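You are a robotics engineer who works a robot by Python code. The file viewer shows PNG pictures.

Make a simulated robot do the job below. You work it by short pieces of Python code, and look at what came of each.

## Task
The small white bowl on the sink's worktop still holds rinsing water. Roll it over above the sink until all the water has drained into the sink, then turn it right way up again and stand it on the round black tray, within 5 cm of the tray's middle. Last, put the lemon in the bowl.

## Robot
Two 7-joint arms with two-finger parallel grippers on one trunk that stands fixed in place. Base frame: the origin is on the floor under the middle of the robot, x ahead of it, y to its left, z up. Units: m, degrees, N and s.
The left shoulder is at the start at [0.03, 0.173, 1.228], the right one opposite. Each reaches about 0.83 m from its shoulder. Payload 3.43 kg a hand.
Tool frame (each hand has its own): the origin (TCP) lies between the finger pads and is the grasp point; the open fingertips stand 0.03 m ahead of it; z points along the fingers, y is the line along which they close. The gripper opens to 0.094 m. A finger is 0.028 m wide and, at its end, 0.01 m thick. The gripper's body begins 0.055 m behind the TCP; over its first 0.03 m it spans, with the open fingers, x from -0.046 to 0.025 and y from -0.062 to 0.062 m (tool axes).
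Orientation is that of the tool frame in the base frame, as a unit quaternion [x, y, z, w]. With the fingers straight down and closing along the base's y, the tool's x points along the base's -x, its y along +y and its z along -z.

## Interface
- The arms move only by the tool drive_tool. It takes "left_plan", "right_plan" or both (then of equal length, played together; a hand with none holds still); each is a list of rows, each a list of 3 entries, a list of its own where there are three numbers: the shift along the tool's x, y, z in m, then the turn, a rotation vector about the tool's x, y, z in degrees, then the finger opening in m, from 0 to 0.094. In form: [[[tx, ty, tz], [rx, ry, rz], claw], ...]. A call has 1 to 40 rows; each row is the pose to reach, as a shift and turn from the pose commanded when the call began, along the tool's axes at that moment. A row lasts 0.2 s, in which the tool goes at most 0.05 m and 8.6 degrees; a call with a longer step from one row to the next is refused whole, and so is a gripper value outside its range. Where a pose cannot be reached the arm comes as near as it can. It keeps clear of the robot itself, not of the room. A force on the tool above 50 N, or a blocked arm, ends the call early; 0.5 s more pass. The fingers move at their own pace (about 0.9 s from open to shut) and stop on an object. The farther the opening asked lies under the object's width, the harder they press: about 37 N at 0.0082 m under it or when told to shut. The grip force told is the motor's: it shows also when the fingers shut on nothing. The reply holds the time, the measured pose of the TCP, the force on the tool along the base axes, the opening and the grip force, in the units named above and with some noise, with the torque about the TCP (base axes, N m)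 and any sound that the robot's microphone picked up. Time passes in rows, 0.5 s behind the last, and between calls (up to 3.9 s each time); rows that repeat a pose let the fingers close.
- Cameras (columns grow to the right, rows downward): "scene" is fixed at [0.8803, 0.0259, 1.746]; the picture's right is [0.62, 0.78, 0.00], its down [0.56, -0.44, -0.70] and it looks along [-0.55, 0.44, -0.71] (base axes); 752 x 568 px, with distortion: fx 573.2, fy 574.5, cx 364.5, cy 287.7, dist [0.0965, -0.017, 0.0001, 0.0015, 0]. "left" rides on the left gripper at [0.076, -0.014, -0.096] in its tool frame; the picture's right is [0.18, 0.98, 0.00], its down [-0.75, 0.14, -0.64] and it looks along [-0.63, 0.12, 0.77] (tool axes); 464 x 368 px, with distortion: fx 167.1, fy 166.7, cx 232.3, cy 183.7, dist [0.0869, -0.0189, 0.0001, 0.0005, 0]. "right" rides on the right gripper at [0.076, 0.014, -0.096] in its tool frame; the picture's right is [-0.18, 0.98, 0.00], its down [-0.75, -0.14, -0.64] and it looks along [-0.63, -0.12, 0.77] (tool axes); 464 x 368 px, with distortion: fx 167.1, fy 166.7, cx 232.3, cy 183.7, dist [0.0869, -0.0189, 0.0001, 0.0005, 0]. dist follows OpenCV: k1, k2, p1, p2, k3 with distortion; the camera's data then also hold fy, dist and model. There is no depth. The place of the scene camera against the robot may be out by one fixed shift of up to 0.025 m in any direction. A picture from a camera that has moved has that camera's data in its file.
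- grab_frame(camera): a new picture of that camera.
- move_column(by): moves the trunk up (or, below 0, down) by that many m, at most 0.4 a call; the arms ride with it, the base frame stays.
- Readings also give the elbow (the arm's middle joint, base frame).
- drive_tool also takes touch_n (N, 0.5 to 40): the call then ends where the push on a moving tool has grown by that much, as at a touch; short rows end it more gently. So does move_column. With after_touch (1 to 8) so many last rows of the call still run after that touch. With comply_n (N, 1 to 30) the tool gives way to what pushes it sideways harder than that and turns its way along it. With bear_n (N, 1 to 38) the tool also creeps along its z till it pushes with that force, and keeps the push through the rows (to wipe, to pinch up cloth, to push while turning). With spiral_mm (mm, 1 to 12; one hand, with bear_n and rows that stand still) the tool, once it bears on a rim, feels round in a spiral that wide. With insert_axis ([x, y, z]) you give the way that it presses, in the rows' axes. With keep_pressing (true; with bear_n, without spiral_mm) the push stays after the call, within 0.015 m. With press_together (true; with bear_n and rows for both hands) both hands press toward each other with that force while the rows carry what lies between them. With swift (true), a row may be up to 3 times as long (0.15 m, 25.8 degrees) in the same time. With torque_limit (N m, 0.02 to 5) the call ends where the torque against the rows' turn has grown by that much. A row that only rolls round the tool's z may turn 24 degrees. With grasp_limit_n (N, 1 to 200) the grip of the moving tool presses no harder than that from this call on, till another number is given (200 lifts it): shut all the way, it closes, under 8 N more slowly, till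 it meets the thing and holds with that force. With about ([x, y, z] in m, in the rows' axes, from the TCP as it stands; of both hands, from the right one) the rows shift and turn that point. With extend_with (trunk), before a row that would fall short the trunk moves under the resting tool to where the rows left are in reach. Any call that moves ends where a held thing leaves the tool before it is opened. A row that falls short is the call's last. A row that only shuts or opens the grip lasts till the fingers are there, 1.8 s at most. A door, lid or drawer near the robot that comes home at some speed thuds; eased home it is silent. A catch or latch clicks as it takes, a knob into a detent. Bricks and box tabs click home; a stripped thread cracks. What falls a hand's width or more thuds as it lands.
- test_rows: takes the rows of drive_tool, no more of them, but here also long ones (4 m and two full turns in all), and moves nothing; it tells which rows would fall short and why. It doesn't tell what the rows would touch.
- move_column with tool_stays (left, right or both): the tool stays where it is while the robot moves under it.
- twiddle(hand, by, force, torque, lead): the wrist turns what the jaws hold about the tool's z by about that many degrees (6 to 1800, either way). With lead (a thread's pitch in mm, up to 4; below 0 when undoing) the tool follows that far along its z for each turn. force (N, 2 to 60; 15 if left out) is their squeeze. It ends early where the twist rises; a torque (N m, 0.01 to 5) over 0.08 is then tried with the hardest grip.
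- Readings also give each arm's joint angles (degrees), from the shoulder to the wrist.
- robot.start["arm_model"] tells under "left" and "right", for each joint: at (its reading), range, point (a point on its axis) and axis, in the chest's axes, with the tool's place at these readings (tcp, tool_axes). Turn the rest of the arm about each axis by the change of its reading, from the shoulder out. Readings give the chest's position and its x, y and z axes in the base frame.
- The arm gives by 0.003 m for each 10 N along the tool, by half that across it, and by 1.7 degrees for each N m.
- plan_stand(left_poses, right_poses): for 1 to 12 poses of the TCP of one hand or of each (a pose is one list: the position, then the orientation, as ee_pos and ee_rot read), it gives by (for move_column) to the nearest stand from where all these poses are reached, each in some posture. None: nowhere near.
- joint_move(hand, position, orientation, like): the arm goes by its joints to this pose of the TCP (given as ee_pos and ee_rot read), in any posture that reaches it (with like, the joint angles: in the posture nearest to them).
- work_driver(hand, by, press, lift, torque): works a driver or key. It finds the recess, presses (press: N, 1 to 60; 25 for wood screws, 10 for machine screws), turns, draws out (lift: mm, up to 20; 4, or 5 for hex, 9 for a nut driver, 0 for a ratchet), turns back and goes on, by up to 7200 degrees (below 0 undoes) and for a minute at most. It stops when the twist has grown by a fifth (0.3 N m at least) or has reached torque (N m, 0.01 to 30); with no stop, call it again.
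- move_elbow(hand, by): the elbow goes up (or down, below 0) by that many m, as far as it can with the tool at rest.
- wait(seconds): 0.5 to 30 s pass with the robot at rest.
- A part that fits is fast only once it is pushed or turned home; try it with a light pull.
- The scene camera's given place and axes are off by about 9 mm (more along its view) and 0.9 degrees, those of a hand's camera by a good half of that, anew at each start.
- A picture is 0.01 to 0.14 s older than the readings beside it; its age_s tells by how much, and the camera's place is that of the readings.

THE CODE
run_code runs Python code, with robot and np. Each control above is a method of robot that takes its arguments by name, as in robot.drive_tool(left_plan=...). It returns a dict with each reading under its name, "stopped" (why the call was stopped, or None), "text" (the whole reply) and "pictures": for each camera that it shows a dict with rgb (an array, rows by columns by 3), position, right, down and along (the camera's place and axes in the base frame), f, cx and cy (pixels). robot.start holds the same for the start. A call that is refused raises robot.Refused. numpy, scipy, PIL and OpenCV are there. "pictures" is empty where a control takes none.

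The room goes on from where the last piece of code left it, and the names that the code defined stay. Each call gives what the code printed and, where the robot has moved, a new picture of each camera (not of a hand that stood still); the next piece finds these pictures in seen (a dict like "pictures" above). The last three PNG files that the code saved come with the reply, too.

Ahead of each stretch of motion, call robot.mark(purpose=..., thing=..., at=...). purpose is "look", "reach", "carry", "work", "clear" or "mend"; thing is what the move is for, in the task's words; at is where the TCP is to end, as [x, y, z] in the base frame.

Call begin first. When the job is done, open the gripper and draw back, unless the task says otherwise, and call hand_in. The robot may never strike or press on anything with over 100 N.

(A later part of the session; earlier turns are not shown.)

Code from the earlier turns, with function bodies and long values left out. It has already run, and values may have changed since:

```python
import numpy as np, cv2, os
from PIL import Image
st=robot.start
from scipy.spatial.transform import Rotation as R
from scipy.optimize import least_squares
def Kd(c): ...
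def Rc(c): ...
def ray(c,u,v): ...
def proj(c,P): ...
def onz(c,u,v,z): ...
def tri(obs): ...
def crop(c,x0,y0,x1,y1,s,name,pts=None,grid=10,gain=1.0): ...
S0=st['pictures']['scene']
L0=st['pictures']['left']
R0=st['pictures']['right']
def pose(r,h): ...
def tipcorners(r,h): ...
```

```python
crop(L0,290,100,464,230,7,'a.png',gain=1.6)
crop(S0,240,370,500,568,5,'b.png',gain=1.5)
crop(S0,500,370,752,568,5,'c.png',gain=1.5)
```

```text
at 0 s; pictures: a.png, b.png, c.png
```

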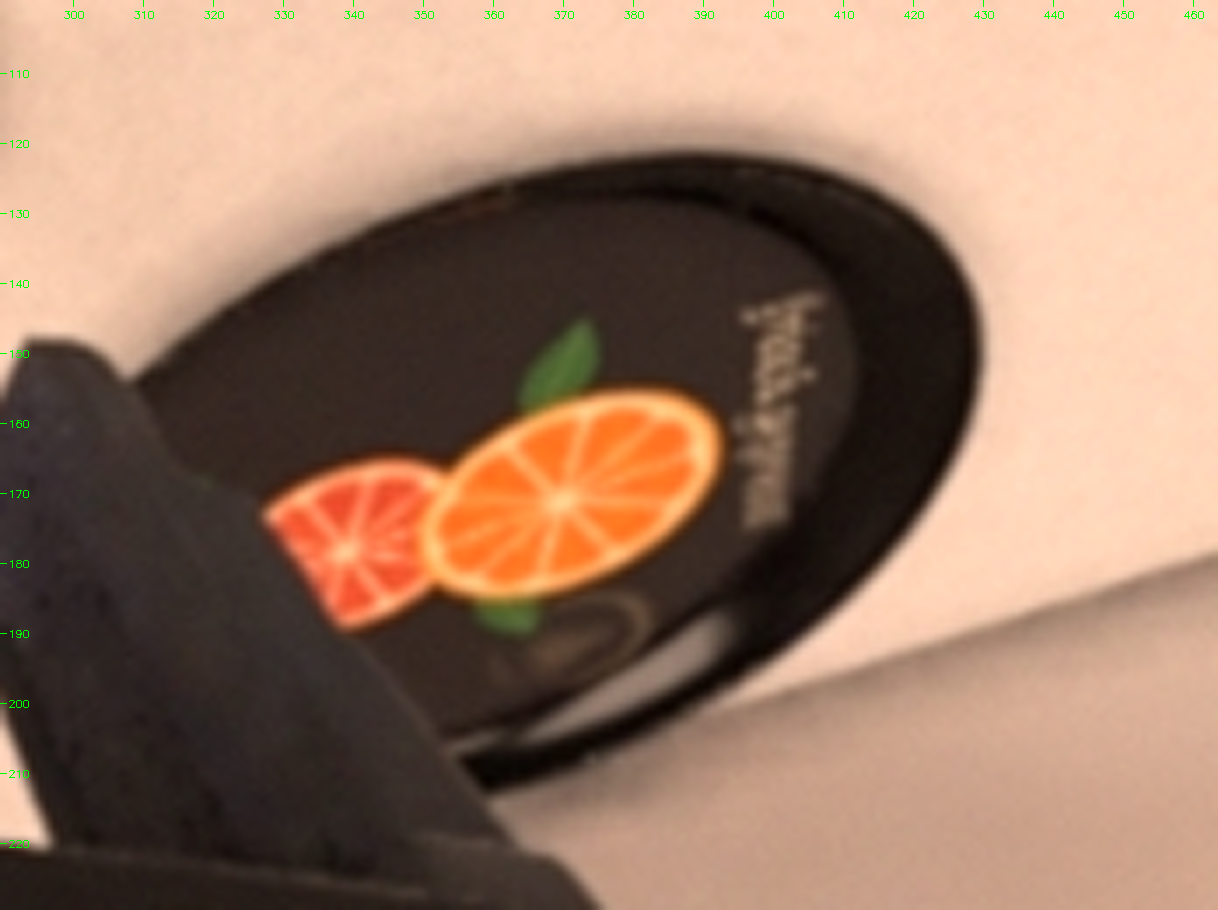

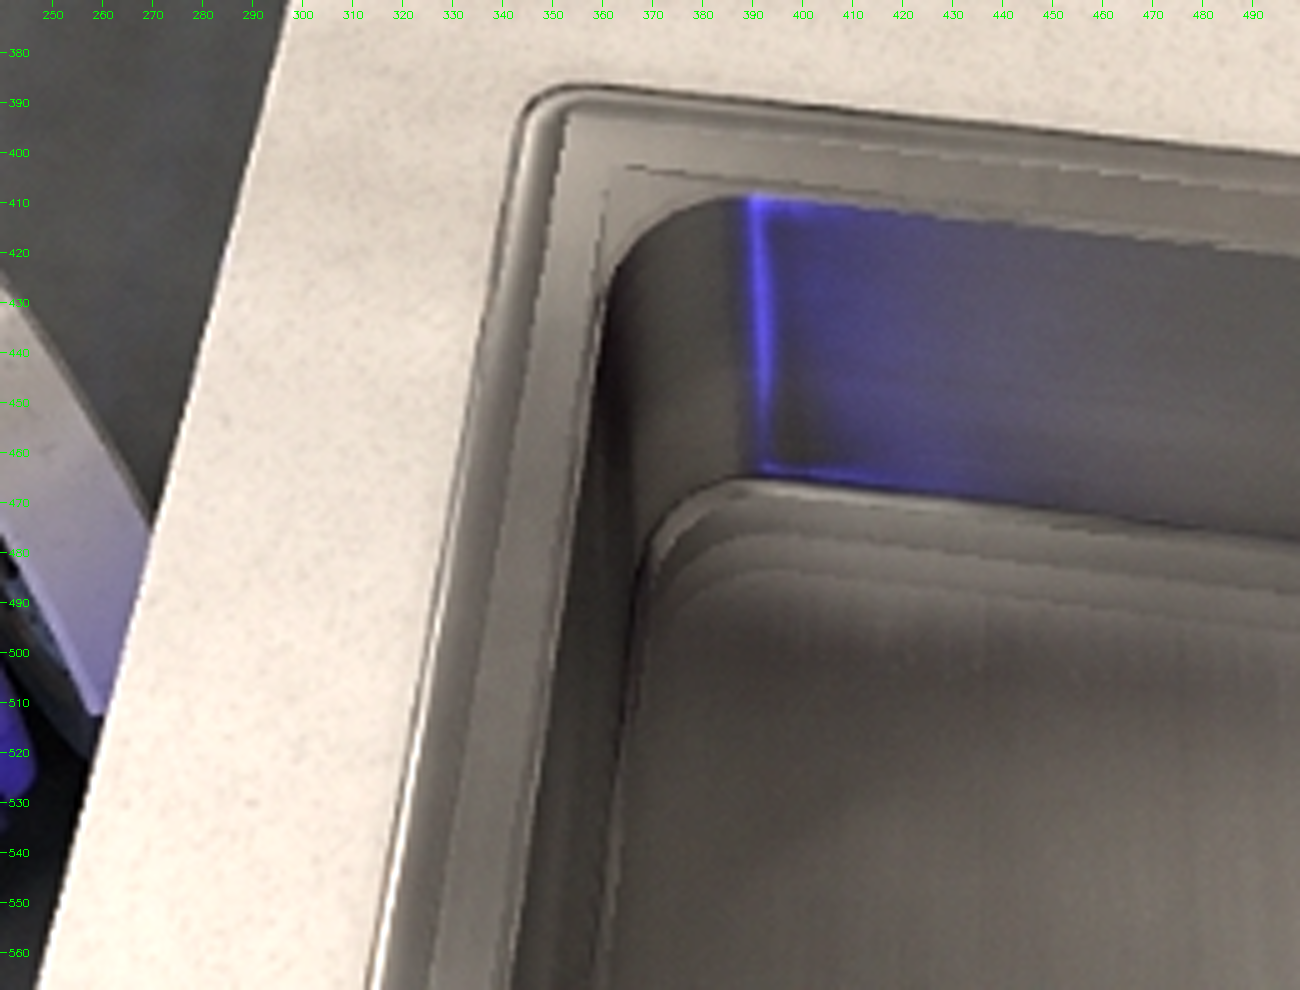

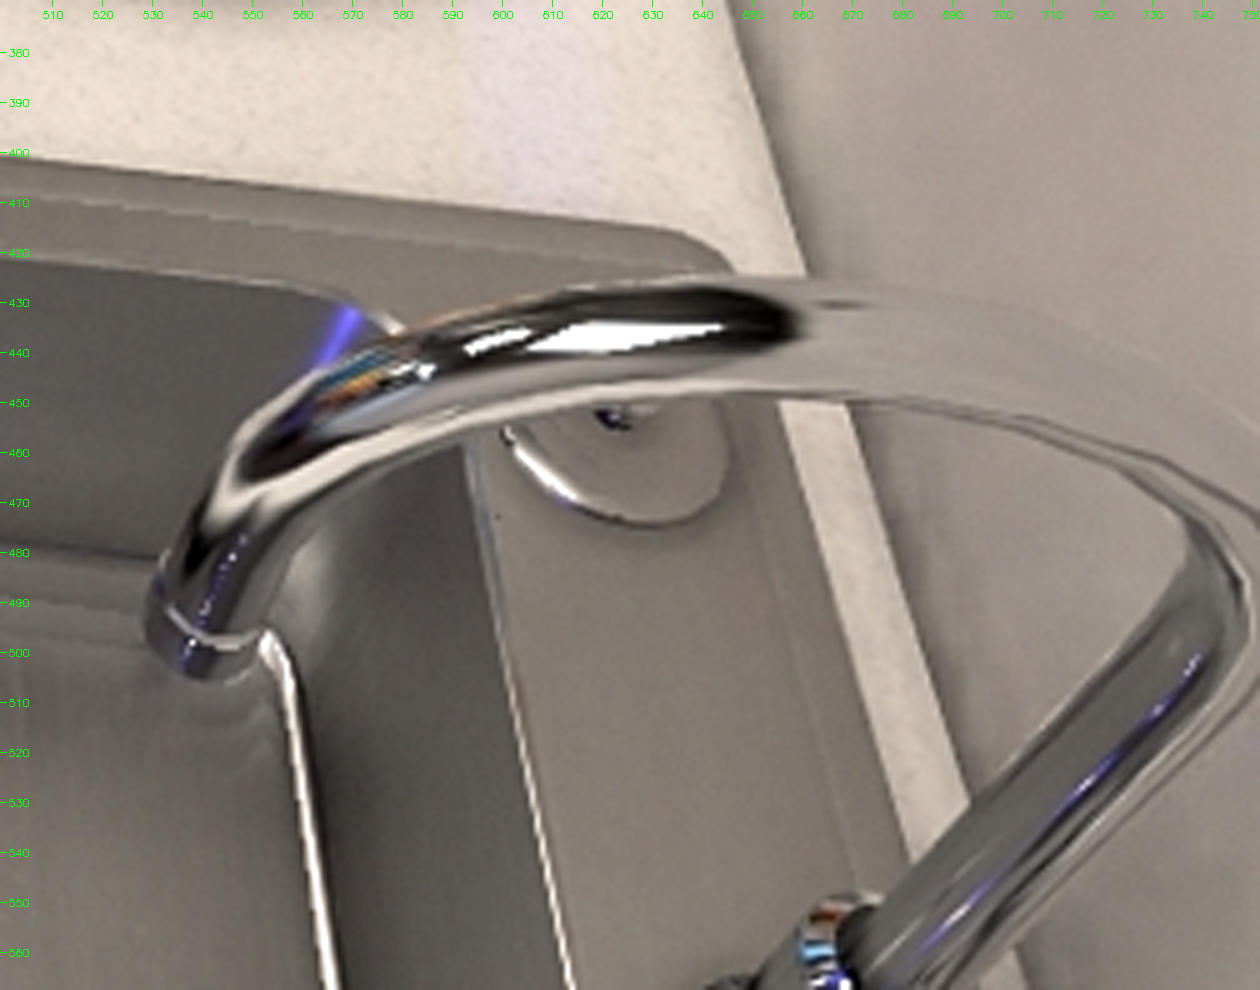

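```python
from scipy.ndimage import map_coordinates, gaussian_filter
def corr(c,d):
    c2=dict(c); M=Rc(c)  # rows = axes ; correction in camera frame
    U,_,Vt=np.linalg.svd(M); M=U@Vt
    c2['position']=np.array(c['position'])+M.T@d[:3]
    M2=R.from_rotvec(d[3:]).as_matrix().T@M
    c2['right'],c2['down'],c2['along']=M2
    return c2
def rays(c,uv):
    K,d=Kd(c)
    p=cv2.undistortPointsIter(np.array(uv,float).reshape(-1,1,2),K,d,None,None,(3,50,1e-9))[:,0]
    return np.c_[p,np.ones(len(p))]
def onzs(c,uv,z):
    r=rays(c,uv)@Rc(c); o=np.array(c['position']); t=(z-o[2])/r[:,2]
    return o+r*t[:,None], t
def edgepts(c,a,b,n=8,w=4):
    g=gaussian_filter(c['rgb'].astype(float).mean(2),0.7)
    a=np.array(a,float);b=np.array(b,float);t=(b-a)/np.linalg.norm(b-a);nn=np.array([-t[1],t[0]]);out=[]
    s=np.arange(-w,w+.01,.1)
    for k in np.linspace(0,1,n):
        p=a+(b-a)*k
        pr=np.mean([map_coordinates(g,[p[1]+s*nn[1]+j*t[1],p[0]+s*nn[0]+j*t[0]],order=3,mode='nearest') for j in(-1,0,1)],0)
        out.append(p+nn*s[np.argmax(abs(np.gradient(pr)))])
    return np.array(out)
views={'S0':(S0,'S'),'L0':(L0,'L'),'R0':(R0,'R')}
tl=tipcorners(st,'left');tr=tipcorners(st,'right')
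known=[('S0',tl[0],(265.8,216.8)),('S0',tl[2],(260.3,219.6)),('S0',tl[3],(250.5,209.8)),('S0',tl[4],(318,194)),('S0',tl[5],(308.5,185.5)),('S0',tl[6],(323.5,191.7)),
 ('S0',tr[0],(78.5,405)),('S0',tr[2],(68.5,411)),('S0',tr[4],(168.8,357.8)),('S0',tr[6],(177.5,353.5)),
 ('L0',tl[0],(174.5,158.5)),('L0',tl[1],(172.8,127.8)),('L0',tl[4],(281.3,173.5)),('L0',tl[5],(293.3,147.6)),
 ('R0',tr[0],(191.3,175.5)),('R0',tr[1],(181,152)),('R0',tr[4],(290.7,161.5)),('R0',tr[5],(292,132.7))]
lines=[('S0','front',edgepts(S0,(351,160),(248.5,562),10)),('L0','front',edgepts(L0,(182,125),(326,4),8)),('R0','front',edgepts(R0,(186,212),(350,4),10,3)),
 ('S0','back',edgepts(S0,(589,170),(658,416),8)),('L0','back',edgepts(L0,(398,199),(460,179.5),5)),
 ('S0','end',edgepts(S0,(360,150.5),(495,158),5)),
 ('S0','sl',np.array([(360,386.4),(430,393),(500,400.5),(560,407),(630,414.6)])),('L0','sl',np.array([(224,148),(240,168),(260,193),(279,216.5)])),('R0','sl',np.array([(400,33),(420,61.5),(440,91),(462,123)])),
 ('S0','sf',np.array([(342.5,397),(330,465),(312.3,566)])),('L0','sf',np.array([(212,146.5),(172,173.5)])),('R0','sf',np.array([(380,34),(330,86),(295,128),(240,185)]))]
circles=[('S0','rim',np.array([(314.3,320),(317,329.5),(325,338),(335,342.5),(345,344),(360,341.3),(371,333.5),(377.5,320),(374.5,310),(366,301.5),(357,297.3),(347,296),(335,297.8),(325,302.5),(317,311)])),
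 ('L0','rim',np.array([(258,89),(270,92.5),(278,100),(282.7,113),(280,125),(272,136.5),(262,142.8),(252,144.2),(241,141.3),(233,133.5),(229.2,118),(231.5,107),(238,97.5),(247,91.3)])),
 ('S0','wat',np.array([(320.3,326),(323,317.5),(331,310.3),(346,306.4),(360,309.3),(369,316),(372.8,326)])),
 ('L0','wat',np.array([(256,93),(268,96.8),(274.5,105),(276,113),(273,124),(264,134),(252,137.3),(242,134.3),(235,125),(233.3,116),(237,104),(246,95.5)])),
 ('S0','bot',np.array([(334,330),(338,323.5),(346,320.7),(355,323.8),(358.3,330),(355,336.5),(346,339.5)])),
 ('L0','bot',np.array([(254,104),(261,107),(263.6,114),(260,121.5),(253,124.2),(246,121),(243.6,114),(247,106.8)])),
 ('S0','tray',np.array([(432.6,285),(438,262),(460,242.5),(508,232.4),(560,242),(600,268),(619,309),(610,335.5),(580,356),(545,361.3),(500,355),(460,333),(440,310)])),
 ('L0','tray',np.array([(310,153),(330,138.3),(360,125.3),(390,121.2),(415,126),(427,138),(430,151),(425,170),(410,187.5),(390,201.5),(362,213)]))]
points=[('S0','o1',(525.7,277.3)),('L0','o1',(369.8,171.1)),('S0','o2',(517.6,303.4)),('L0','o2',(338.9,178.3)),('S0','lf',(481,268)),('L0','lf',(373,144.8)),
        ('L0','drain',(210,193.5)),('R0','drain',(322,149)),('S0','plug',(622.3,452.5)),('R0','plug',(445,165.3))]
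P0=dict(S=np.zeros(6),L=np.zeros(6),R=np.zeros(6),z0=[0.89],ang=[np.radians(-53)],front=[0.46],back=[1.06],end=[-0.9],sl=[-0.04],sf=[0.54],
  bowl=[0.296,0.435],rim=[0.94,0.06],wat=[0.92,0.05],bot=[0.895,0.025],tray=[0.46,0.78,0.91,0.19],zt=[0.893],
  o1=[.41,.84],o2=[.45,.766],lf=[.33,.8],drain=[.68,.3,.72],plug=[.77,.62,.91])
def pack(P): return np.concatenate([np.array(P[k],float) for k in P])
def unpack(x,P):
    o={};i=0
    for k in P: n=len(P[k]);o[k]=x[i:i+n];i+=n
    return o
def resid(x,P0,verbose=False):
    P=unpack(x,P0);cs={k:corr(c,P[m]) for k,(c,m) in views.items()};out=[]
    def add(n,r):
        out.append(np.ravel(r))
        if verbose: print(n,np.round(np.ravel(r),1))
    add('pS',P['S']/np.r_[.014,.014,.016,[np.radians(.6)]*3])
    for m in 'LR': add('p'+m,P[m]/np.r_[.003,.003,.004,[np.radians(.35)]*3])
    for v,X,uv in known: add(v+'k',(proj(cs[v],X)[0]-uv)/0.8)
    a=P['ang'][0];u=np.array([np.cos(a),np.sin(a),0]);n=np.array([-np.sin(a),np.cos(a),0])
    for v,nm,uv in lines:
        X,t=onzs(cs[v],uv,P['z0'][0]+(0.002 if nm in('sl','sf') else 0)); d=n if nm in('front','back','sf') else u
        add(v+nm,(X@d-P[nm][0])/t*cs[v]['f']/1.2)
    for v,nm,uv in circles:
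        cx,cy,z,r=P['tray'] if nm=='tray' else np.r_[P['bowl'],P[nm]]
        X,t=onzs(cs[v],uv,z); add(v+nm,(np.hypot(X[:,0]-cx,X[:,1]-cy)-r)/t*cs[v]['f']/0.8)
    for v,nm,uv in points:
        X=P[nm] if len(P[nm])==3 else np.r_[P[nm],P['zt']]
        add(v+nm,(proj(cs[v],X)[0]-uv)/(0.5 if len(P[nm])==2 else 1.5))
    add('zt',(P['zt']-P['z0']-0.004)/0.002)
    return np.concatenate(out)
sol=least_squares(resid,pack(P0),args=(P0,),x_scale=0.01,loss='soft_l1')
P=unpack(sol.x,P0);resid(sol.x,P0,True)
sd=unpack(np.sqrt(np.diag(np.linalg.inv(sol.jac.T@sol.jac))),P0)
for k in P: print(k,np.round(P[k],4),np.round(sd[k],4))
```

```text
pS [-1.1  0.9 -1.6  1.  -0.7 -0.3]
pL [-0.3  0.9  1.8 -0.6 -1.1  0.9]
pR [-1.6  0.9 -1.   0.   0.3 -0.4]
S0k [ 1.  -0.3]
S0k [ 0.7 -0.6]
S0k [0.9 0.4]
S0k [-0.1 -0.4]
S0k [-0.8  0.1]
S0k [-0.5 -0.4]
S0k [0.9 0. ]
S0k [ 0.5 -0.7]
S0k [-0.9  1.2]
S0k [-1.  1.]
L0k [0.3 0.8]
L0k [-0.2 -1.2]
L0k [-0.8  1.7]
L0k [ 0.3 -0.4]
R0k [0.3 1.3]
R0k [-0.5 -0.8]
R0k [-0.4  0.4]
R0k [ 0.1 -0.3]
S0front [0.3 0.2 0.2 0.3 0.4 0.4 0.4 0.3 0.3 0.4]
L0front [ 0.4  0.2  0.2 -0.2 -0.2 -0.4 -0.6 -0.8]
R0front [-0.  -0.4 -0.8 -0.9 -1.1 -1.3 -1.4 -1.2  1.5  1.5]
S0back [-0.1  0.  -0.  -0.   0.1  0.2 -0.   0.2]
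L0back [-4.1  0.4  0.   0.  -0. ]
S0end [-0.  -0.3  0.1  0.3 -0.1]
S0sl [-0.1 -0.5 -0.3 -0.2 -0.3]
L0sl [0.1 0.1 0.3 0.4]
R0sl [0.9 0.3 0.1 0.1]
S0sf [ 0.1 -0.4 -0.5]
L0sf [-0.3  0.2]
R0sf [ 0.2 -0.4  2.6  1.6]
S0rim [-0.3 -0.6 -0.3  0.1  0.6  0.6 -0.5 -0.3 -0.8 -0.5  0.3  0.4  0.1 -0.1
 -0.3]
L0rim [ 0.2 -0.3 -0.2  0.7  0.2  0.3  0.6  0.3  0.3 -0.1 -0.5  0.   0.2  0.3]
S0wat [-0.3 -0.1  0.  -0.  -0.3  0.   0.6]
L0wat [-0.3 -0.3  0.   0.2 -0.   0.4  0.3  0.3 -0.4 -0.1  0.1  0.1]
S0bot [ 0.1  0.2  0.5 -0.3 -0.4 -0.2 -0.1]
L0bot [ 0.3 -0.1  0.  -0.3 -0.7 -0.4  0.6  0.9]
S0tray [-0.7  0.6  0.6 -0.4  0.4 -0.5 -1.  -0.3  0.7  0.3  1.3 -0.2 -0.7]
L0tray [-1.  -0.2  0.6  0.1  0.3 -0.6 -0.6  0.8  0.9  0.5 -0.7]
S0o1 [0.  0.3]
L0o1 [ 0.2 -0.2]
S0o2 [0.1 0.4]
L0o2 [ 0.2 -0.4]
S0lf [-0.2 -0.2]
L0lf [0.  0.5]
L0drain [0.1 0.4]
R0drain [-0.2 -0.3]
S0plug [ 0.2 -0.7]
R0plug [-1.1 -0. ]
zt [0.4]
S [-0.0153  0.0119 -0.0251  0.0108 -0.0075 -0.0032] [0.0032 0.0031 0.0023 0.0034 0.0033 0.0028]
L [-0.001   0.0028  0.0071 -0.0036 -0.0067  0.0055] [0.0007 0.0009 0.001  0.0049 0.004  0.0036]
R [-0.0048  0.0028 -0.0039  0.0003  0.0016 -0.0026] [0.0007 0.0008 0.0012 0.0046 0.0034 0.0041]
z0 [0.9078] [0.0027]
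ang [-0.7857] [0.0032]
front [0.4267] [0.0011]
back [1.0483] [0.003]
end [-0.7499] [0.0055]
sl [0.0322] [0.0026]
sf [0.5184] [0.0014]
bowl [0.2982 0.4169] [0.0013 0.0011]
rim [0.9555 0.0598] [0.002  0.0004]
wat [0.9374 0.0497] [0.0024 0.0006]
bot [0.9238 0.0235] [0.0023 0.0005]
tray [0.4394 0.7547 0.9353 0.1807] [0.0018 0.0033 0.003  0.0008]
zt [0.9127] [0.0028]
o1 [0.407 0.808] [0.002  0.0033]
o2 [0.4476 0.7365] [0.0019 0.003 ]
lf [0.3282 0.7564] [0.0021 0.003 ]
drain [0.7519 0.3349 0.7504] [0.0136 0.0073 0.0178]
plug [0.7669 0.6035 0.9291] [0.0026 0.0061 0.0074]
at 0 s; pictures: none, as the robot has not moved
```

```python
Sc,Lc,Rcam=corr(S0,P['S']),corr(L0,P['L']),corr(R0,P['R'])
z0=P['z0'][0]
U=np.array([1,-1,0])/2**.5;N=np.array([1,1,0])/2**.5;Z=np.array([0,0,1.])
def un(X): X=np.array(X); return np.round(np.stack([X@U,X@N,X@Z],-1),3)
print('basin S',un(onzs(Sc,[(400,409.5),(550,426.5),(360,440),(341,565),(593,460),(613,565)],z0)[0]))
print('basin R',un(onzs(Rcam,[(260,195),(277,203),(265,173),(374,190),(420,110),(237,190)],z0)[0]))
print('drain',un(P['drain']))
print('lemon',onz(Sc,401.2,204.8,z0+0.027), proj(Lc,onz(Sc,401.2,204.8,z0+0.027)))
print('cam',proj(Sc,Lc['position']))
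for uu in (0.26,0.29,0.32):
    o=[]
    for uv in [(540,500),(555,460),(600,440),(660,437),(720,450),(745,490),(680,560)]:
        a,r=ray(Sc,*uv);o.append(a+r*(uu-a@U)/(r@U))
    print(uu,un(o).tolist(),np.round(proj(Rcam,o)).tolist())
crop(R0,350,170,464,320,8,'a.png',gain=1.6)
crop(L0,420,0,464,60,12,'b.png',gain=1.3)
```

```text
basin S [[0.07  0.621 0.908]
 [0.072 0.87  0.908]
 [0.136 0.559 0.908]
 [0.33  0.557 0.908]
 [0.124 0.929 0.908]
 [0.28  0.928 0.908]]
basin R [[0.536 0.621 0.908]
 [0.531 0.707 0.908]
 [0.444 0.566 0.908]
 [0.282 0.94  0.908]
 [0.075 0.753 0.908]
 [0.565 0.532 0.908]]
drain [0.295 0.768 0.75 ]
lemon [0.07231203 0.74991249 0.93475821] [[491.7996999    8.58431957]]
cam [[246.04015927 111.52715905]]
0.26 [[0.26, 0.812, 1.024], [0.26, 0.809, 1.125], [0.26, 0.845, 1.178], [0.26, 0.901, 1.197], [0.26, 0.963, 1.186], [0.26, 1.017, 1.112], [0.26, 1.019, 0.908]] [[384.0, 194.0], [415.0, 224.0], [445.0, 251.0], [465.0, 267.0], [470.0, 270.0], [449.0, 247.0], [393.0, 196.0]]
0.29 [[0.29, 0.797, 1.083], [0.29, 0.794, 1.176], [0.29, 0.828, 1.224], [0.29, 0.879, 1.242], [0.29, 0.936, 1.232], [0.29, 0.985, 1.164], [0.29, 0.987, 0.977]] [[384.0, 214.0], [415.0, 248.0], [445.0, 277.0], [465.0, 293.0], [470.0, 294.0], [449.0, 268.0], [393.0, 211.0]]
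0.32 [[0.32, 0.782, 1.142], [0.32, 0.78, 1.227], [0.32, 0.81, 1.271], [0.32, 0.857, 1.287], [0.32, 0.909, 1.278], [0.32, 0.954, 1.216], [0.32, 0.956, 1.045]] [[385.0, 238.0], [416.0, 276.0], [446.0, 307.0], [464.0, 323.0], [470.0, 321.0], [449.0, 291.0], [393.0, 229.0]]
at 0 s; pictures: a.png, b.png
```

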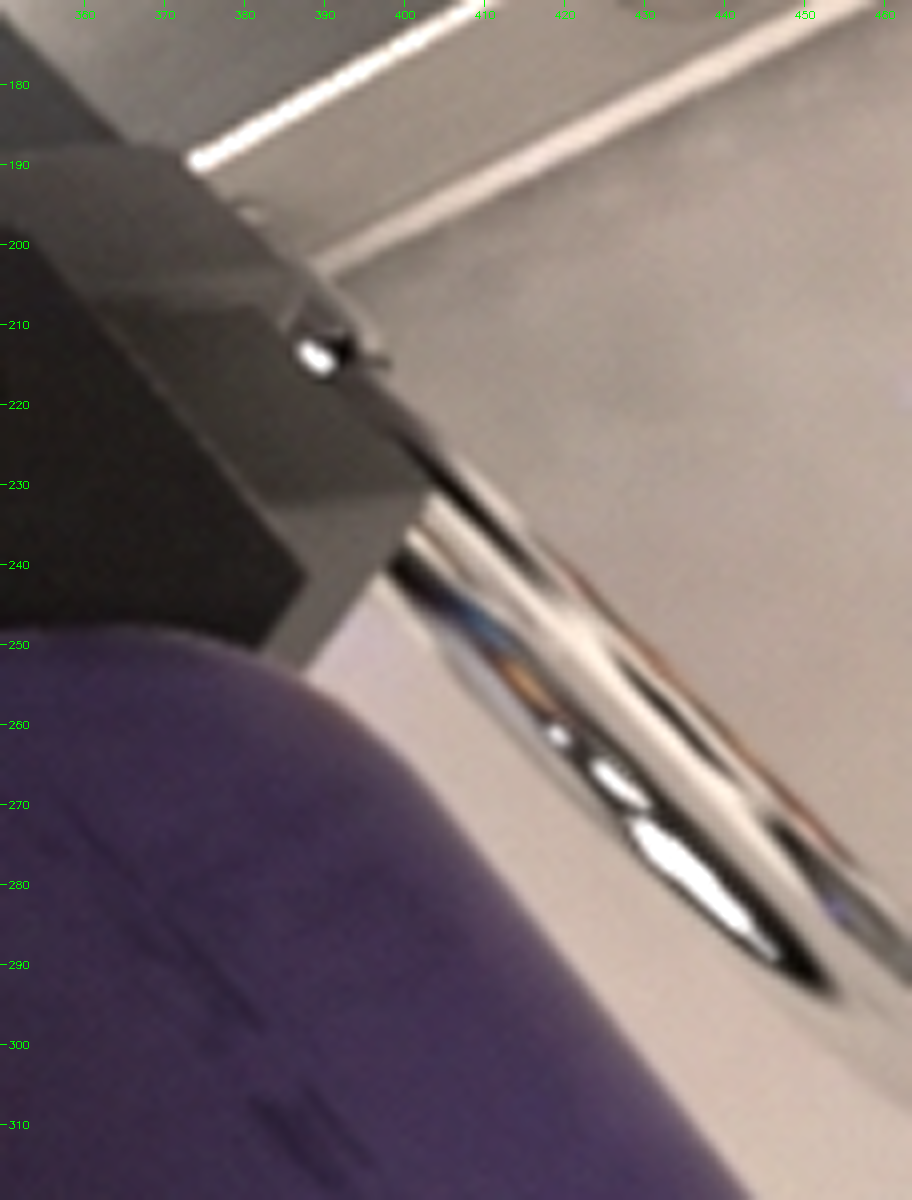

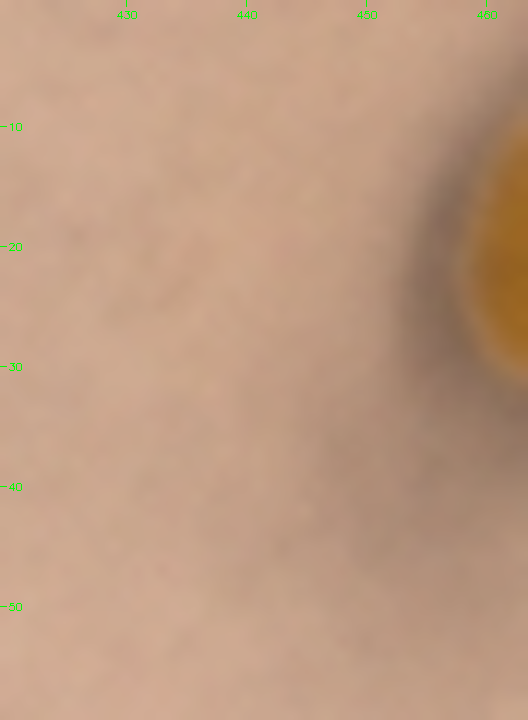

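```python
AM=st['arm_model']['left']; CH=np.array(st['chest position'])
q0=np.array(AM['at']);pts0=np.array(AM['point']);ax0=np.array(AM['axis']);ax0/=np.linalg.norm(ax0,axis=1)[:,None];rng=np.array(AM['range'])
T0=np.array(AM['tool_axes']).T
def rod(a,t):
    K=np.array([[0,-a[2],a[1]],[a[2],0,-a[0]],[-a[1],a[0],0]]);return np.eye(3)+np.sin(t)*K+(1-np.cos(t))*K@K
def fk(q,ch=CH):
    M=np.eye(3);t=np.zeros(3);ps=[];as_=[]
    for i in range(7):
        ps.append(M@pts0[i]+t+ch);as_.append(M@ax0[i])
        Ri=rod(ax0[i],np.radians(q[i]-q0[i])); t=t+M@(pts0[i]-Ri@pts0[i]); M=M@Ri
    return M@np.array(AM['tcp'])+t+ch, M@T0, np.array(ps), np.array(as_)
def ik(p,Rm,q,ch=CH,it=12):
    q=q.copy()
    for k in range(it):
        pp,M,ps,as_=fk(q,ch)
        e=np.r_[p-pp,0.2*cv2.Rodrigues(Rm@M.T)[0].ravel()]
        if np.linalg.norm(e)<2e-4 and k>1: break
        J=np.r_[np.cross(as_,pp-ps).T,0.2*as_.T]
        Jp=J.T@np.linalg.inv(J@J.T+1e-4*np.eye(6))
        x=(q-rng.mean(1))/(np.ptp(rng,axis=1)/2)
        dq=Jp@e+((np.eye(7)-Jp@J)@(-0.1*x**5) if k<2 else 0)
        q=np.clip(q+np.degrees(dq),rng[:,0]+3,rng[:,1]-3)
    return q,np.linalg.norm(e)
def hv(a): a=np.radians(a); return np.array([np.cos(a),np.sin(a),0])
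def graspR(phi,tilt,sg=1):
    er=hv(phi);t=np.radians(tilt);z=np.sin(t)*er-np.cos(t)*Z;y=sg*(np.cos(t)*er+np.sin(t)*Z)
    return R.from_matrix(np.c_[np.cross(y,z),y,z])
def seg(A,B,n):
    rv=(B[1]*A[1].inv()).as_rotvec()
    return [(A[0]+(B[0]-A[0])*s,R.from_rotvec(rv*s)*A[1]) for s in np.linspace(0,1,n+1)[1:]]
def W(u,n,z): return u*U+n*N+z*Z
def follow(path,q,ch=CH):
    Q=[];E=[]
    for p,r in path:
        q,e=ik(p,r.as_matrix(),q,ch);Q.append(q);E.append(e)
    return np.array(Q),np.array(E)
BC=np.r_[P['bowl'],P['rim'][0]]
def hand(c,phi,tilt=22,sg=1,rot=R.identity()):   # c = rim centre
    return c+rot.apply(-0.061*hv(phi)+0.006*Z), rot*graspR(phi,tilt,sg)
start=pose(st,'left')
for sg in (1,-1):
  for phi in ((-30,0,30,60,90,120,150,180) if sg==1 else (-150,-120,-90,-60,-30,0,30,60)):
    g=hand(BC,phi,22,sg)
    c=W(0.2,0.66,1.04)
    Qa,Ea=follow(seg(start,g,8)+seg(g,hand(c,phi,22,sg),6),q0)
    for d in (-90,-45,0,45,90):
        axis=np.cross(Z,hv(phi+d))
        ths=np.arange(10,181,10)
        Q,E=follow([hand(c,phi,22,sg,R.from_rotvec(axis*np.radians(t))) for t in ths],Qa[-1])
        bad=np.where(E>2e-3)[0]; k=(bad[0] if len(bad) else len(ths))-1
        if k>=11 and Ea.max()<2e-3:
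            kk=min(k,14);f=fk(Q[kk])
            print(sg,phi,d,'max',ths[k],np.round(Qa[-1]),np.round(Q[kk]),'wr',un(f[2][5]),'el',np.round(f[2][3],2))
```

```text
1 0 90 max 180 [   7.   37.  -14.   97.   -8.   20. -103.] [ 51. 108.  59.  26.  55. 105. -98.] wr [0.033 0.632 0.87 ] el [0.24 0.34 1.05]
-1 -60 -90 max 150 [ 14.  54. -26.  58.  28.  63. -12.] [  58.  105.   56.   46. -105.  -89.  -28.] wr [0.041 0.601 0.87 ] el [0.22 0.37 1.05]
-1 -30 -90 max 130 [  3.  45. -34.  84.  38.  40.   7.] [  -2.   91.  -38.   85.   42. -112.   -4.] wr [0.106 0.479 0.914] el [0.35 0.17 1.19]
-1 -30 -45 max 120 [  3.  45. -34.  84.  38.  40.   7.] [-30. 115. -90.  55. -20.  75.  67.] wr [0.341 0.466 1.026] el [0.3  0.02 1.14]
-1 0 -90 max 140 [ 20.  37.   4.  97. 144. -23. -81.] [-17. 113. -63.  67.  94. -95. -30.] wr [0.192 0.473 0.89 ] el [0.32 0.07 1.11]
-1 0 90 max 130 [ 20.  37.   4.  97. 144. -23. -81.] [ 53. 115. 119.  27. 161. -99. -90.] wr [-0.004  0.669  0.914] el [0.23 0.34 1.04]
at 0 s; pictures: none, as the robot has not moved
```

```python
def rows(path,base,claw):
    p0,r0=base; claw=np.broadcast_to(claw,(len(path),))
    return [[r0.inv().apply(p-p0).tolist(),np.degrees((r0.inv()*r).as_rotvec()).tolist(),float(c)] for (p,r),c in zip(path,claw)]
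def pourpose(c,phi,d,th,yaw=0,tilt=22,zw=1.03):
    rot=R.from_rotvec(Z*np.radians(yaw*th/150))*R.from_rotvec(np.cross(Z,hv(phi+d))*np.radians(th))
    p,r=hand(c,phi,tilt,1,rot)
    wz=(p+r.apply([0,0,-0.205]))[2]
    lift=0.02*np.log1p(np.exp((zw-wz)/0.02))
    return p+lift*Z,r
import time
for phi,d,yaw in [(60,60,0),(60,45,20),(45,90,0),(70,30,35),(30,90,0)]:
    c=W(0.2,0.68,1.03)
    g=hand(BC,70)
    ths=list(range(15,181,15))
    path=[(g[0]+0.08*Z,g[1]),g,(g[0]+0.06*Z,g[1]),hand(c,phi)]+[pourpose(c,phi,d,t,yaw) for t in ths]
    t0=time.time();r=robot.test_rows(left_plan=rows(path,start,0.03))
    print(phi,d,yaw,time.time()-t0,r['text'])
    full=[];a=start
    for b in path: full+=seg(a,b,3);a=b
    Q,E=follow(full,q0)
    for k in (3,9,12,13,15):
        f=fk(Q[3*k+2]);print('   ',(k-3)*15,np.round(Q[3*k+2]),round(E[3*k+2],3),'tcp',un(f[0]),'wr',un(f[2][5]),'el',np.round(f[2][3],2))
print(r.keys())
```

```text
60 60 0 0.2712974548339844 every row is in reach
    0 [  8.  51.   5.  78. -58.  50.   2.] 0.0 tcp [0.216 0.621 1.036] wr [0.236 0.547 1.226] el [0.3  0.27 1.38]
    90 [ 79.  84.  79.  88. -22.  29. -58.] 0.0 tcp [0.181 0.631 1.061] wr [-0.02   0.615  1.1  ] el [0.13 0.47 1.15]
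    135 [ 78. 108.  96.  81.   4.  45. -77.] 0.0 tcp [0.161 0.636 1.137] wr [-0.012  0.613  1.03 ] el [0.13 0.42 1.04]
    150 [ 75. 112. 100.  82.  16.  47. -83.] 0.0 tcp [0.158 0.637 1.175] wr [0.017 0.606 1.03 ] el [0.14 0.4  1.02]
    180 [  65.  115.   99.   79.   48.   61. -101.] 0.001 tcp [0.157 0.637 1.22 ] wr [0.102 0.583 1.03 ] el [0.19 0.37 1.02]
60 45 20 0.21722984313964844 every row is in reach
    0 [  8.  51.   5.  78. -58.  50.   2.] 0.0 tcp [0.216 0.621 1.036] wr [0.236 0.547 1.226] el [0.3  0.27 1.38]
    90 [ 72.  73.  68.  80.  -4.  38. -53.] 0.0 tcp [0.181 0.641 1.073] wr [-0.017  0.648  1.128] el [0.16 0.47 1.21]
    135 [ 78.  99.  86.  77.  16.  49. -71.] 0.0 tcp [0.157 0.645 1.127] wr [-0.023  0.628  1.031] el [0.13 0.44 1.07]
    150 [ 76. 105.  91.  79.  26.  50. -77.] 0.0 tcp [0.153 0.645 1.167] wr [0.003 0.616 1.03 ] el [0.14 0.42 1.05]
    180 [ 65. 112.  97.  77.  48.  63. -94.] 0.0 tcp [0.153 0.642 1.22 ] wr [0.093 0.593 1.03 ] el [0.19 0.38 1.03]
45 90 0 0.22807955741882324 every row is in reach
    0 [ 11.  46.   5.  87. -62.  41. -10.] 0.0 tcp [0.2   0.619 1.036] wr [0.2   0.542 1.226] el [0.28 0.28 1.4 ]
    90 [ 36.  55.   1. 101. -63. -70.   3.] 0.0 tcp [0.194 0.619 1.044] wr [0.004 0.542 1.044] el [0.26 0.39 1.32]
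    135 [ 46.  64.  23.  94. -65. -95.  10.] 0.0 tcp [0.196 0.619 1.164] wr [0.061 0.542 1.03 ] el [0.25 0.41 1.26]
    150 [  48.   70.   33.   90.  -66. -100.   12.] 0.0 tcp [0.197 0.619 1.195] wr [0.102 0.542 1.03 ] el [0.26 0.41 1.23]
    180 [  44.   87.   54.   74.  -73. -108.   19.] 0.0 tcp [0.2   0.619 1.22 ] wr [0.2   0.542 1.03 ] el [0.28 0.37 1.15]
70 30 35 0.25170087814331055 every row is in reach
    0 [  6.  55.   4.  71. -55.  56.   8.] 0.0 tcp [0.226 0.625 1.036] wr [0.258 0.555 1.226] el [0.31 0.25 1.37]
    90 [ 67.  67.  61.  77.   3.  40. -39.] 0.0 tcp [0.187 0.652 1.083] wr [-0.007  0.661  1.149] el [0.18 0.46 1.24]
    135 [ 79.  97.  83.  79.  21.  46. -64.] 0.0 tcp [0.157 0.652 1.119] wr [-0.027  0.625  1.031] el [0.13 0.45 1.08]
    150 [ 77. 104.  89.  81.  29.  47. -72.] 0.0 tcp [0.151 0.65  1.161] wr [-1.00e-03  6.11e-01  1.03e+00] el [0.13 0.43 1.05]
    180 [ 66. 112.  96.  77.  48.  64. -91.] 0.0 tcp [0.151 0.643 1.22 ] wr [0.09  0.597 1.03 ] el [0.19 0.38 1.03]
30 90 0 0.18942689895629883 every row is in reach
    0 [ 16.  43.   7.  92. -62.  34. -26.] 0.0 tcp [0.184 0.621 1.036] wr [0.164 0.547 1.226] el [0.27 0.31 1.41]
    90 [ 83. 101.  88.  88. -30.  32. -91.] 0.0 tcp [0.178 0.623 1.044] wr [-0.025  0.598  1.044] el [0.11 0.44 1.07]
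    135 [  76.  115.  100.   87.   11.   39. -116.] 0.006 tcp [0.179 0.623 1.168] wr [0.028 0.585 1.035] el [0.14 0.39 1.01]
    150 [  72.  115.   97.   86.   34.   46. -131.] 0.004 tcp [0.181 0.622 1.197] wr [0.068 0.574 1.033] el [0.16 0.38 1.01]
    180 [  59.  115.   94.   80.   63.   70. -143.] 0.0 tcp [0.184 0.621 1.22 ] wr [0.164 0.547 1.03 ] el [0.21 0.35 1.02]
dict_keys(['stopped', 'text', 'every row is in reach', 'pictures'])
at 0 s; pictures: scene
```

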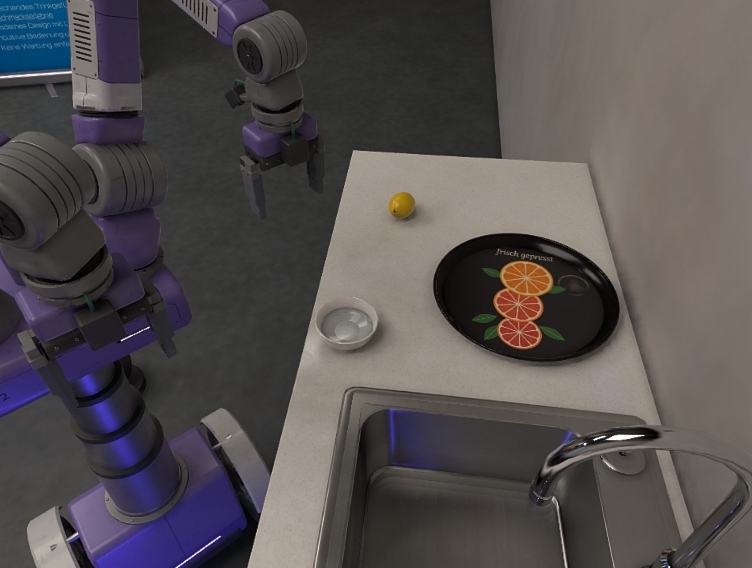

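```python
TC=np.r_[P['tray'][:2],P['rim'][0]+0.005]
for pg in (45,60,75,90):
    c=W(0.2,0.68,1.03);g=hand(BC,pg)
    ths=list(range(30,151,30))
    path=[(g[0]+g[1].apply([0,0,-.07]),g[1]),g,(g[0]+0.06*Z,g[1]),hand(c,45)]+[pourpose(c,45,90,t) for t in ths+ths[-2::-1]+[0]]+[hand(TC+0.06*Z,65),hand(TC,65)]
    r=robot.test_rows(left_plan=rows(path,start,0.03));print(pg,r['text'])
    full=[];a=start
    for b in path: full+=seg(a,b,5);a=b
    Q,E=follow(full,q0)
    for k in (0,1,3,5,8,13,15):
        f=fk(Q[5*k+4]);print('   ',k,np.round(Q[5*k+4]),round(E[5*k+4],3),'wr',np.round(f[2][5],2),'el',np.round(f[2][3],2))
```

```text
45 left hand would fall short: row 1, 2, 3 (row 1: joint 4 at its end (1 is at the shoulder); short by 0.089 m and 20.0 degrees; another posture of the arm reaches the last pose; with extend_with the robot looks for a place from which the rows are in reach)
    0 [  28.    6.  -12.  144. -140.   24.   51.] 0.125 wr [0.22 0.35 1.25] el [0.09 0.32 1.51]
    1 [  42.   27.   -1.  144. -157.   34.   65.] 0.044 wr [0.22 0.34 1.15] el [0.16 0.38 1.44]
    3 [ 13.  47.   9.  87. -64.  43.  -8.] 0.0 wr [0.52 0.24 1.23] el [0.28 0.29 1.39]
    5 [ 20.  44. -12. 106. -59. -43.   2.] 0.0 wr [0.4  0.36 1.13] el [0.26 0.33 1.39]
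    8 [  45.   68.   29.   90.  -63. -103.   14.] 0.0 wr [0.46 0.31 1.03] el [0.26 0.4  1.24]
    13 [  4.  46.  -5.  87. -53.  37. -14.] 0.0 wr [0.52 0.24 1.23] el [0.29 0.26 1.41]
    15 [ 55.  54.   5.  57. -35.  35. -57.] 0.0 wr [0.38 0.63 1.16] el [0.2  0.44 1.3 ]
60 left hand would fall short: row 1, 2, 3 (row 1: joint 4 at its end (1 is at the shoulder); short by 0.077 m and 12.0 degrees; another posture of the arm reaches the last pose; with extend_with the robot looks for a place from which the rows are in reach)
    0 [  21.   11.   -7.  144. -120.   31.   56.] 0.093 wr [0.26 0.3  1.24] el [0.12 0.32 1.51]
    1 [  33.   29.   -3.  144. -140.   36.   72.] 0.025 wr [0.24 0.31 1.15] el [0.19 0.36 1.44]
    3 [ 13.  46.   8.  87. -64.  43.  -9.] 0.0 wr [0.52 0.24 1.23] el [0.28 0.29 1.4 ]
    5 [ 21.  44. -11. 106. -60. -42.   2.] 0.0 wr [0.4  0.36 1.13] el [0.26 0.33 1.39]
    8 [  45.   69.   29.   90.  -63. -103.   13.] 0.0 wr [0.46 0.31 1.03] el [0.26 0.4  1.24]
    13 [  4.  46.  -5.  87. -53.  37. -14.] 0.0 wr [0.52 0.24 1.23] el [0.29 0.26 1.41]
    15 [ 55.  54.   5.  57. -34.  35. -57.] 0.0 wr [0.38 0.63 1.16] el [0.2  0.44 1.3 ]
75 left hand would fall short: row 1 (row 1: joint 4 at its end (1 is at the shoulder); short by 0.012 m and 2.0 degrees; another posture of the arm reaches the last pose; with extend_with the robot looks for a place from which the rows are in reach)
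    0 [  16.   17.   -5.  144. -102.   35.   61.] 0.034 wr [0.27 0.27 1.22] el [0.15 0.31 1.49]
    1 [  24.   31.   -5.  142. -122.   36.   76.] 0.0 wr [0.26 0.28 1.15] el [0.21 0.34 1.44]
    3 [ 13.  46.   8.  87. -64.  43.  -9.] 0.0 wr [0.52 0.24 1.23] el [0.28 0.29 1.4 ]
    5 [ 21.  44. -11. 106. -60. -42.   2.] 0.0 wr [0.4  0.36 1.13] el [0.26 0.33 1.39]
    8 [  45.   69.   29.   90.  -63. -103.   14.] 0.0 wr [0.46 0.31 1.03] el [0.26 0.4  1.24]
    13 [  4.  46.  -5.  87. -53.  37. -14.] 0.0 wr [0.52 0.24 1.23] el [0.29 0.26 1.41]
    15 [ 55.  54.   5.  57. -34.  35. -57.] 0.0 wr [0.38 0.63 1.16] el [0.2  0.44 1.3 ]
90 every row is in reach
    0 [ 12.  22.  -4. 140. -84.  39.  62.] 0.0 wr [0.3  0.25 1.22] el [0.18 0.31 1.49]
    1 [  18.   34.   -8.  136. -103.   34.   76.] 0.0 wr [0.3  0.28 1.15] el [0.23 0.32 1.44]
    3 [ 14.  47.   9.  87. -65.  43.  -8.] 0.0 wr [0.52 0.24 1.23] el [0.28 0.29 1.39]
    5 [ 20.  44. -12. 106. -59. -43.   2.] 0.0 wr [0.4  0.36 1.13] el [0.26 0.33 1.39]
    8 [  45.   68.   29.   90.  -63. -103.   14.] 0.0 wr [0.46 0.31 1.03] el [0.26 0.4  1.24]
    13 [  4.  46.  -5.  87. -53.  37. -14.] 0.0 wr [0.52 0.24 1.23] el [0.29 0.26 1.41]
    15 [ 55.  54.   5.  57. -35.  35. -57.] 0.0 wr [0.38 0.63 1.16] el [0.2  0.44 1.3 ]
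at 0 s; pictures: scene
```

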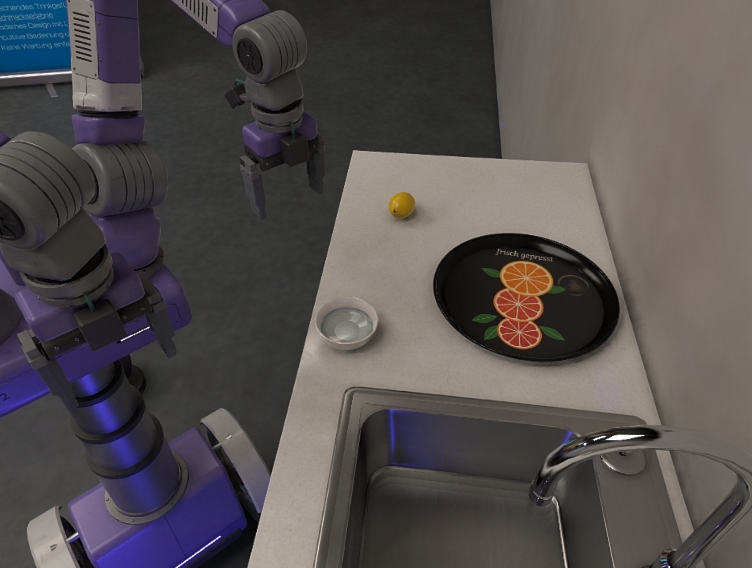

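```python
def ease(n):
    t=np.linspace(0,1,n+1)[1:]; return t*t*(3-2*t)
def segs(A,B,n):
    rv=(B[1]*A[1].inv()).as_rotvec()
    return [(A[0]+(B[0]-A[0])*s,R.from_rotvec(rv*s)*A[1]) for s in ease(n)]
def steps(path,base):
    pp=[base]+list(path)
    return max(np.linalg.norm(b[0]-a[0]) for a,b in zip(pp,pp[1:])), max(np.degrees((b[1]*a[1].inv()).magnitude()) for a,b in zip(pp,pp[1:]))
cmd=start
def go(path,claw,**kw):
    global cmd,last
    last=robot.drive_tool(left_plan=rows(path,cmd,claw),**kw)
    cmd=path[-1] if not last['stopped'] else pose(last,'left')
    m=pose(last,'left')
    print(last['text']);print('err',np.round(m[0]-path[-1][0],4),np.round(np.degrees((m[1]*path[-1][1].inv()).as_rotvec()),2))
    return last
PG=95
g=hand(BC,PG)
pre=(g[0]+0.06*Z-0.018*hv(PG),g[1])
path=segs(cmd,pre,11);claw=0.094+(0.04-0.094)*ease(11)
print(steps(path,cmd));t=robot.test_rows(left_plan=rows(path,cmd,claw));print(t['text'])
if t.get('every row is in reach') is not None or 'every row is in reach' in t['text']:
    robot.mark(purpose='reach',thing='small white bowl',at=g[0].tolist())
    r1=go(path,claw)
```

```text
(np.float64(0.032639507660669156), np.float64(3.063725626687074))
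every row is in reach
clock: 2.7
left_ee_pos: [0.3056, 0.3396, 1.0197]
left_ee_rot: [-0.042, 0.981, 0.189, -0.006]
left_ft_force: [-0.3, 0.1, 0.2]
left_torque: [-0.02, 0.02, 0.02]
left_grip_width: 0.041
left_grip_force: 0.1
left_joint angles: [11.2, 23.4, -7.2, 136.6, -80.5, 37.9, 61.2]
left_elbow: [0.1865, 0.3039, 1.4799]
right_ee_pos: [0.4283, 0.0261, 1.2812]
right_ee_rot: [0.001, 1.0, 0.0, 0.0]
right_ft_force: [-0.7, 0.3, -0.4]
right_torque: [0.03, 0.01, 0.01]
right_grip_width: 0.0942
right_grip_force: 0.1
right_joint angles: [-42.4, 31.5, -11.5, 81.9, -11.1, 78.2, 35.4]
right_elbow: [0.1812, -0.143, 1.5119]
left joints allow a turn about the tool's z of: [230.0, -110.0]
trunk travel left (down, up): [-0.345, 0.065]
chest position: [-0.0003, 0.0008, 1.2287]
chest axes: [[1.0, 0.0, 0.0001], [0.0, 1.0, -0.0001], [-0.0001, 0.0001, 1.0]]
err [ 0.0005  0.0014 -0.0018] [-0.18 -0.25 -0.14]
at 3 s; pictures: scene, left
```

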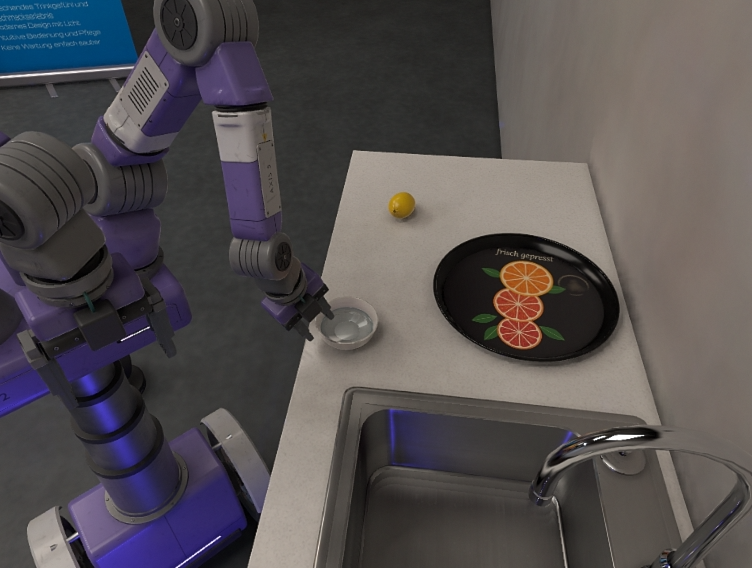

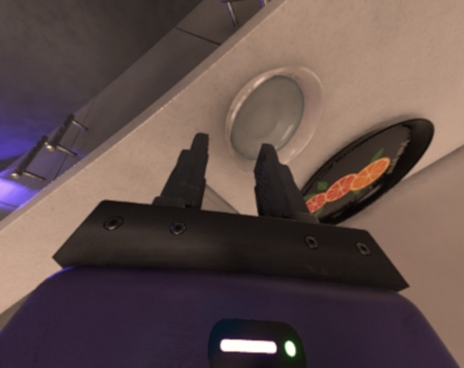

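```python
L1,S1=seen['left'],seen['scene']
def circ(c,r,n=60,rot=R.identity()): a=np.linspace(0,2*np.pi,n,endpoint=False); return np.array(c)+rot.apply(np.c_[r*np.cos(a),r*np.sin(a),0*a])
def model(P): return np.vstack([circ(np.r_[P['bowl'],P[k][0]],P[k][1]) for k in('rim','wat')]+[circ(P['tray'][:3],P['tray'][3])]+[np.r_[P[k],P['zt']] for k in('o1','o2','lf')])
c=corr(L1,P['L'])
crop(L1,180,50,340,190,7,'a.png',pts=proj(c,np.vstack([model(P),tipcorners(r1,'left')])),gain=1.5)
crop(L1,290,105,450,235,7,'b.png',pts=proj(c,model(P)),gain=1.5)
crop(S1,270,270,390,360,9,'c.png',pts=proj(Sc,np.vstack([model(P),tipcorners(r1,'left')])),gain=1.6)
```

```text
at 3 s; pictures: a.png, b.png, c.png
```

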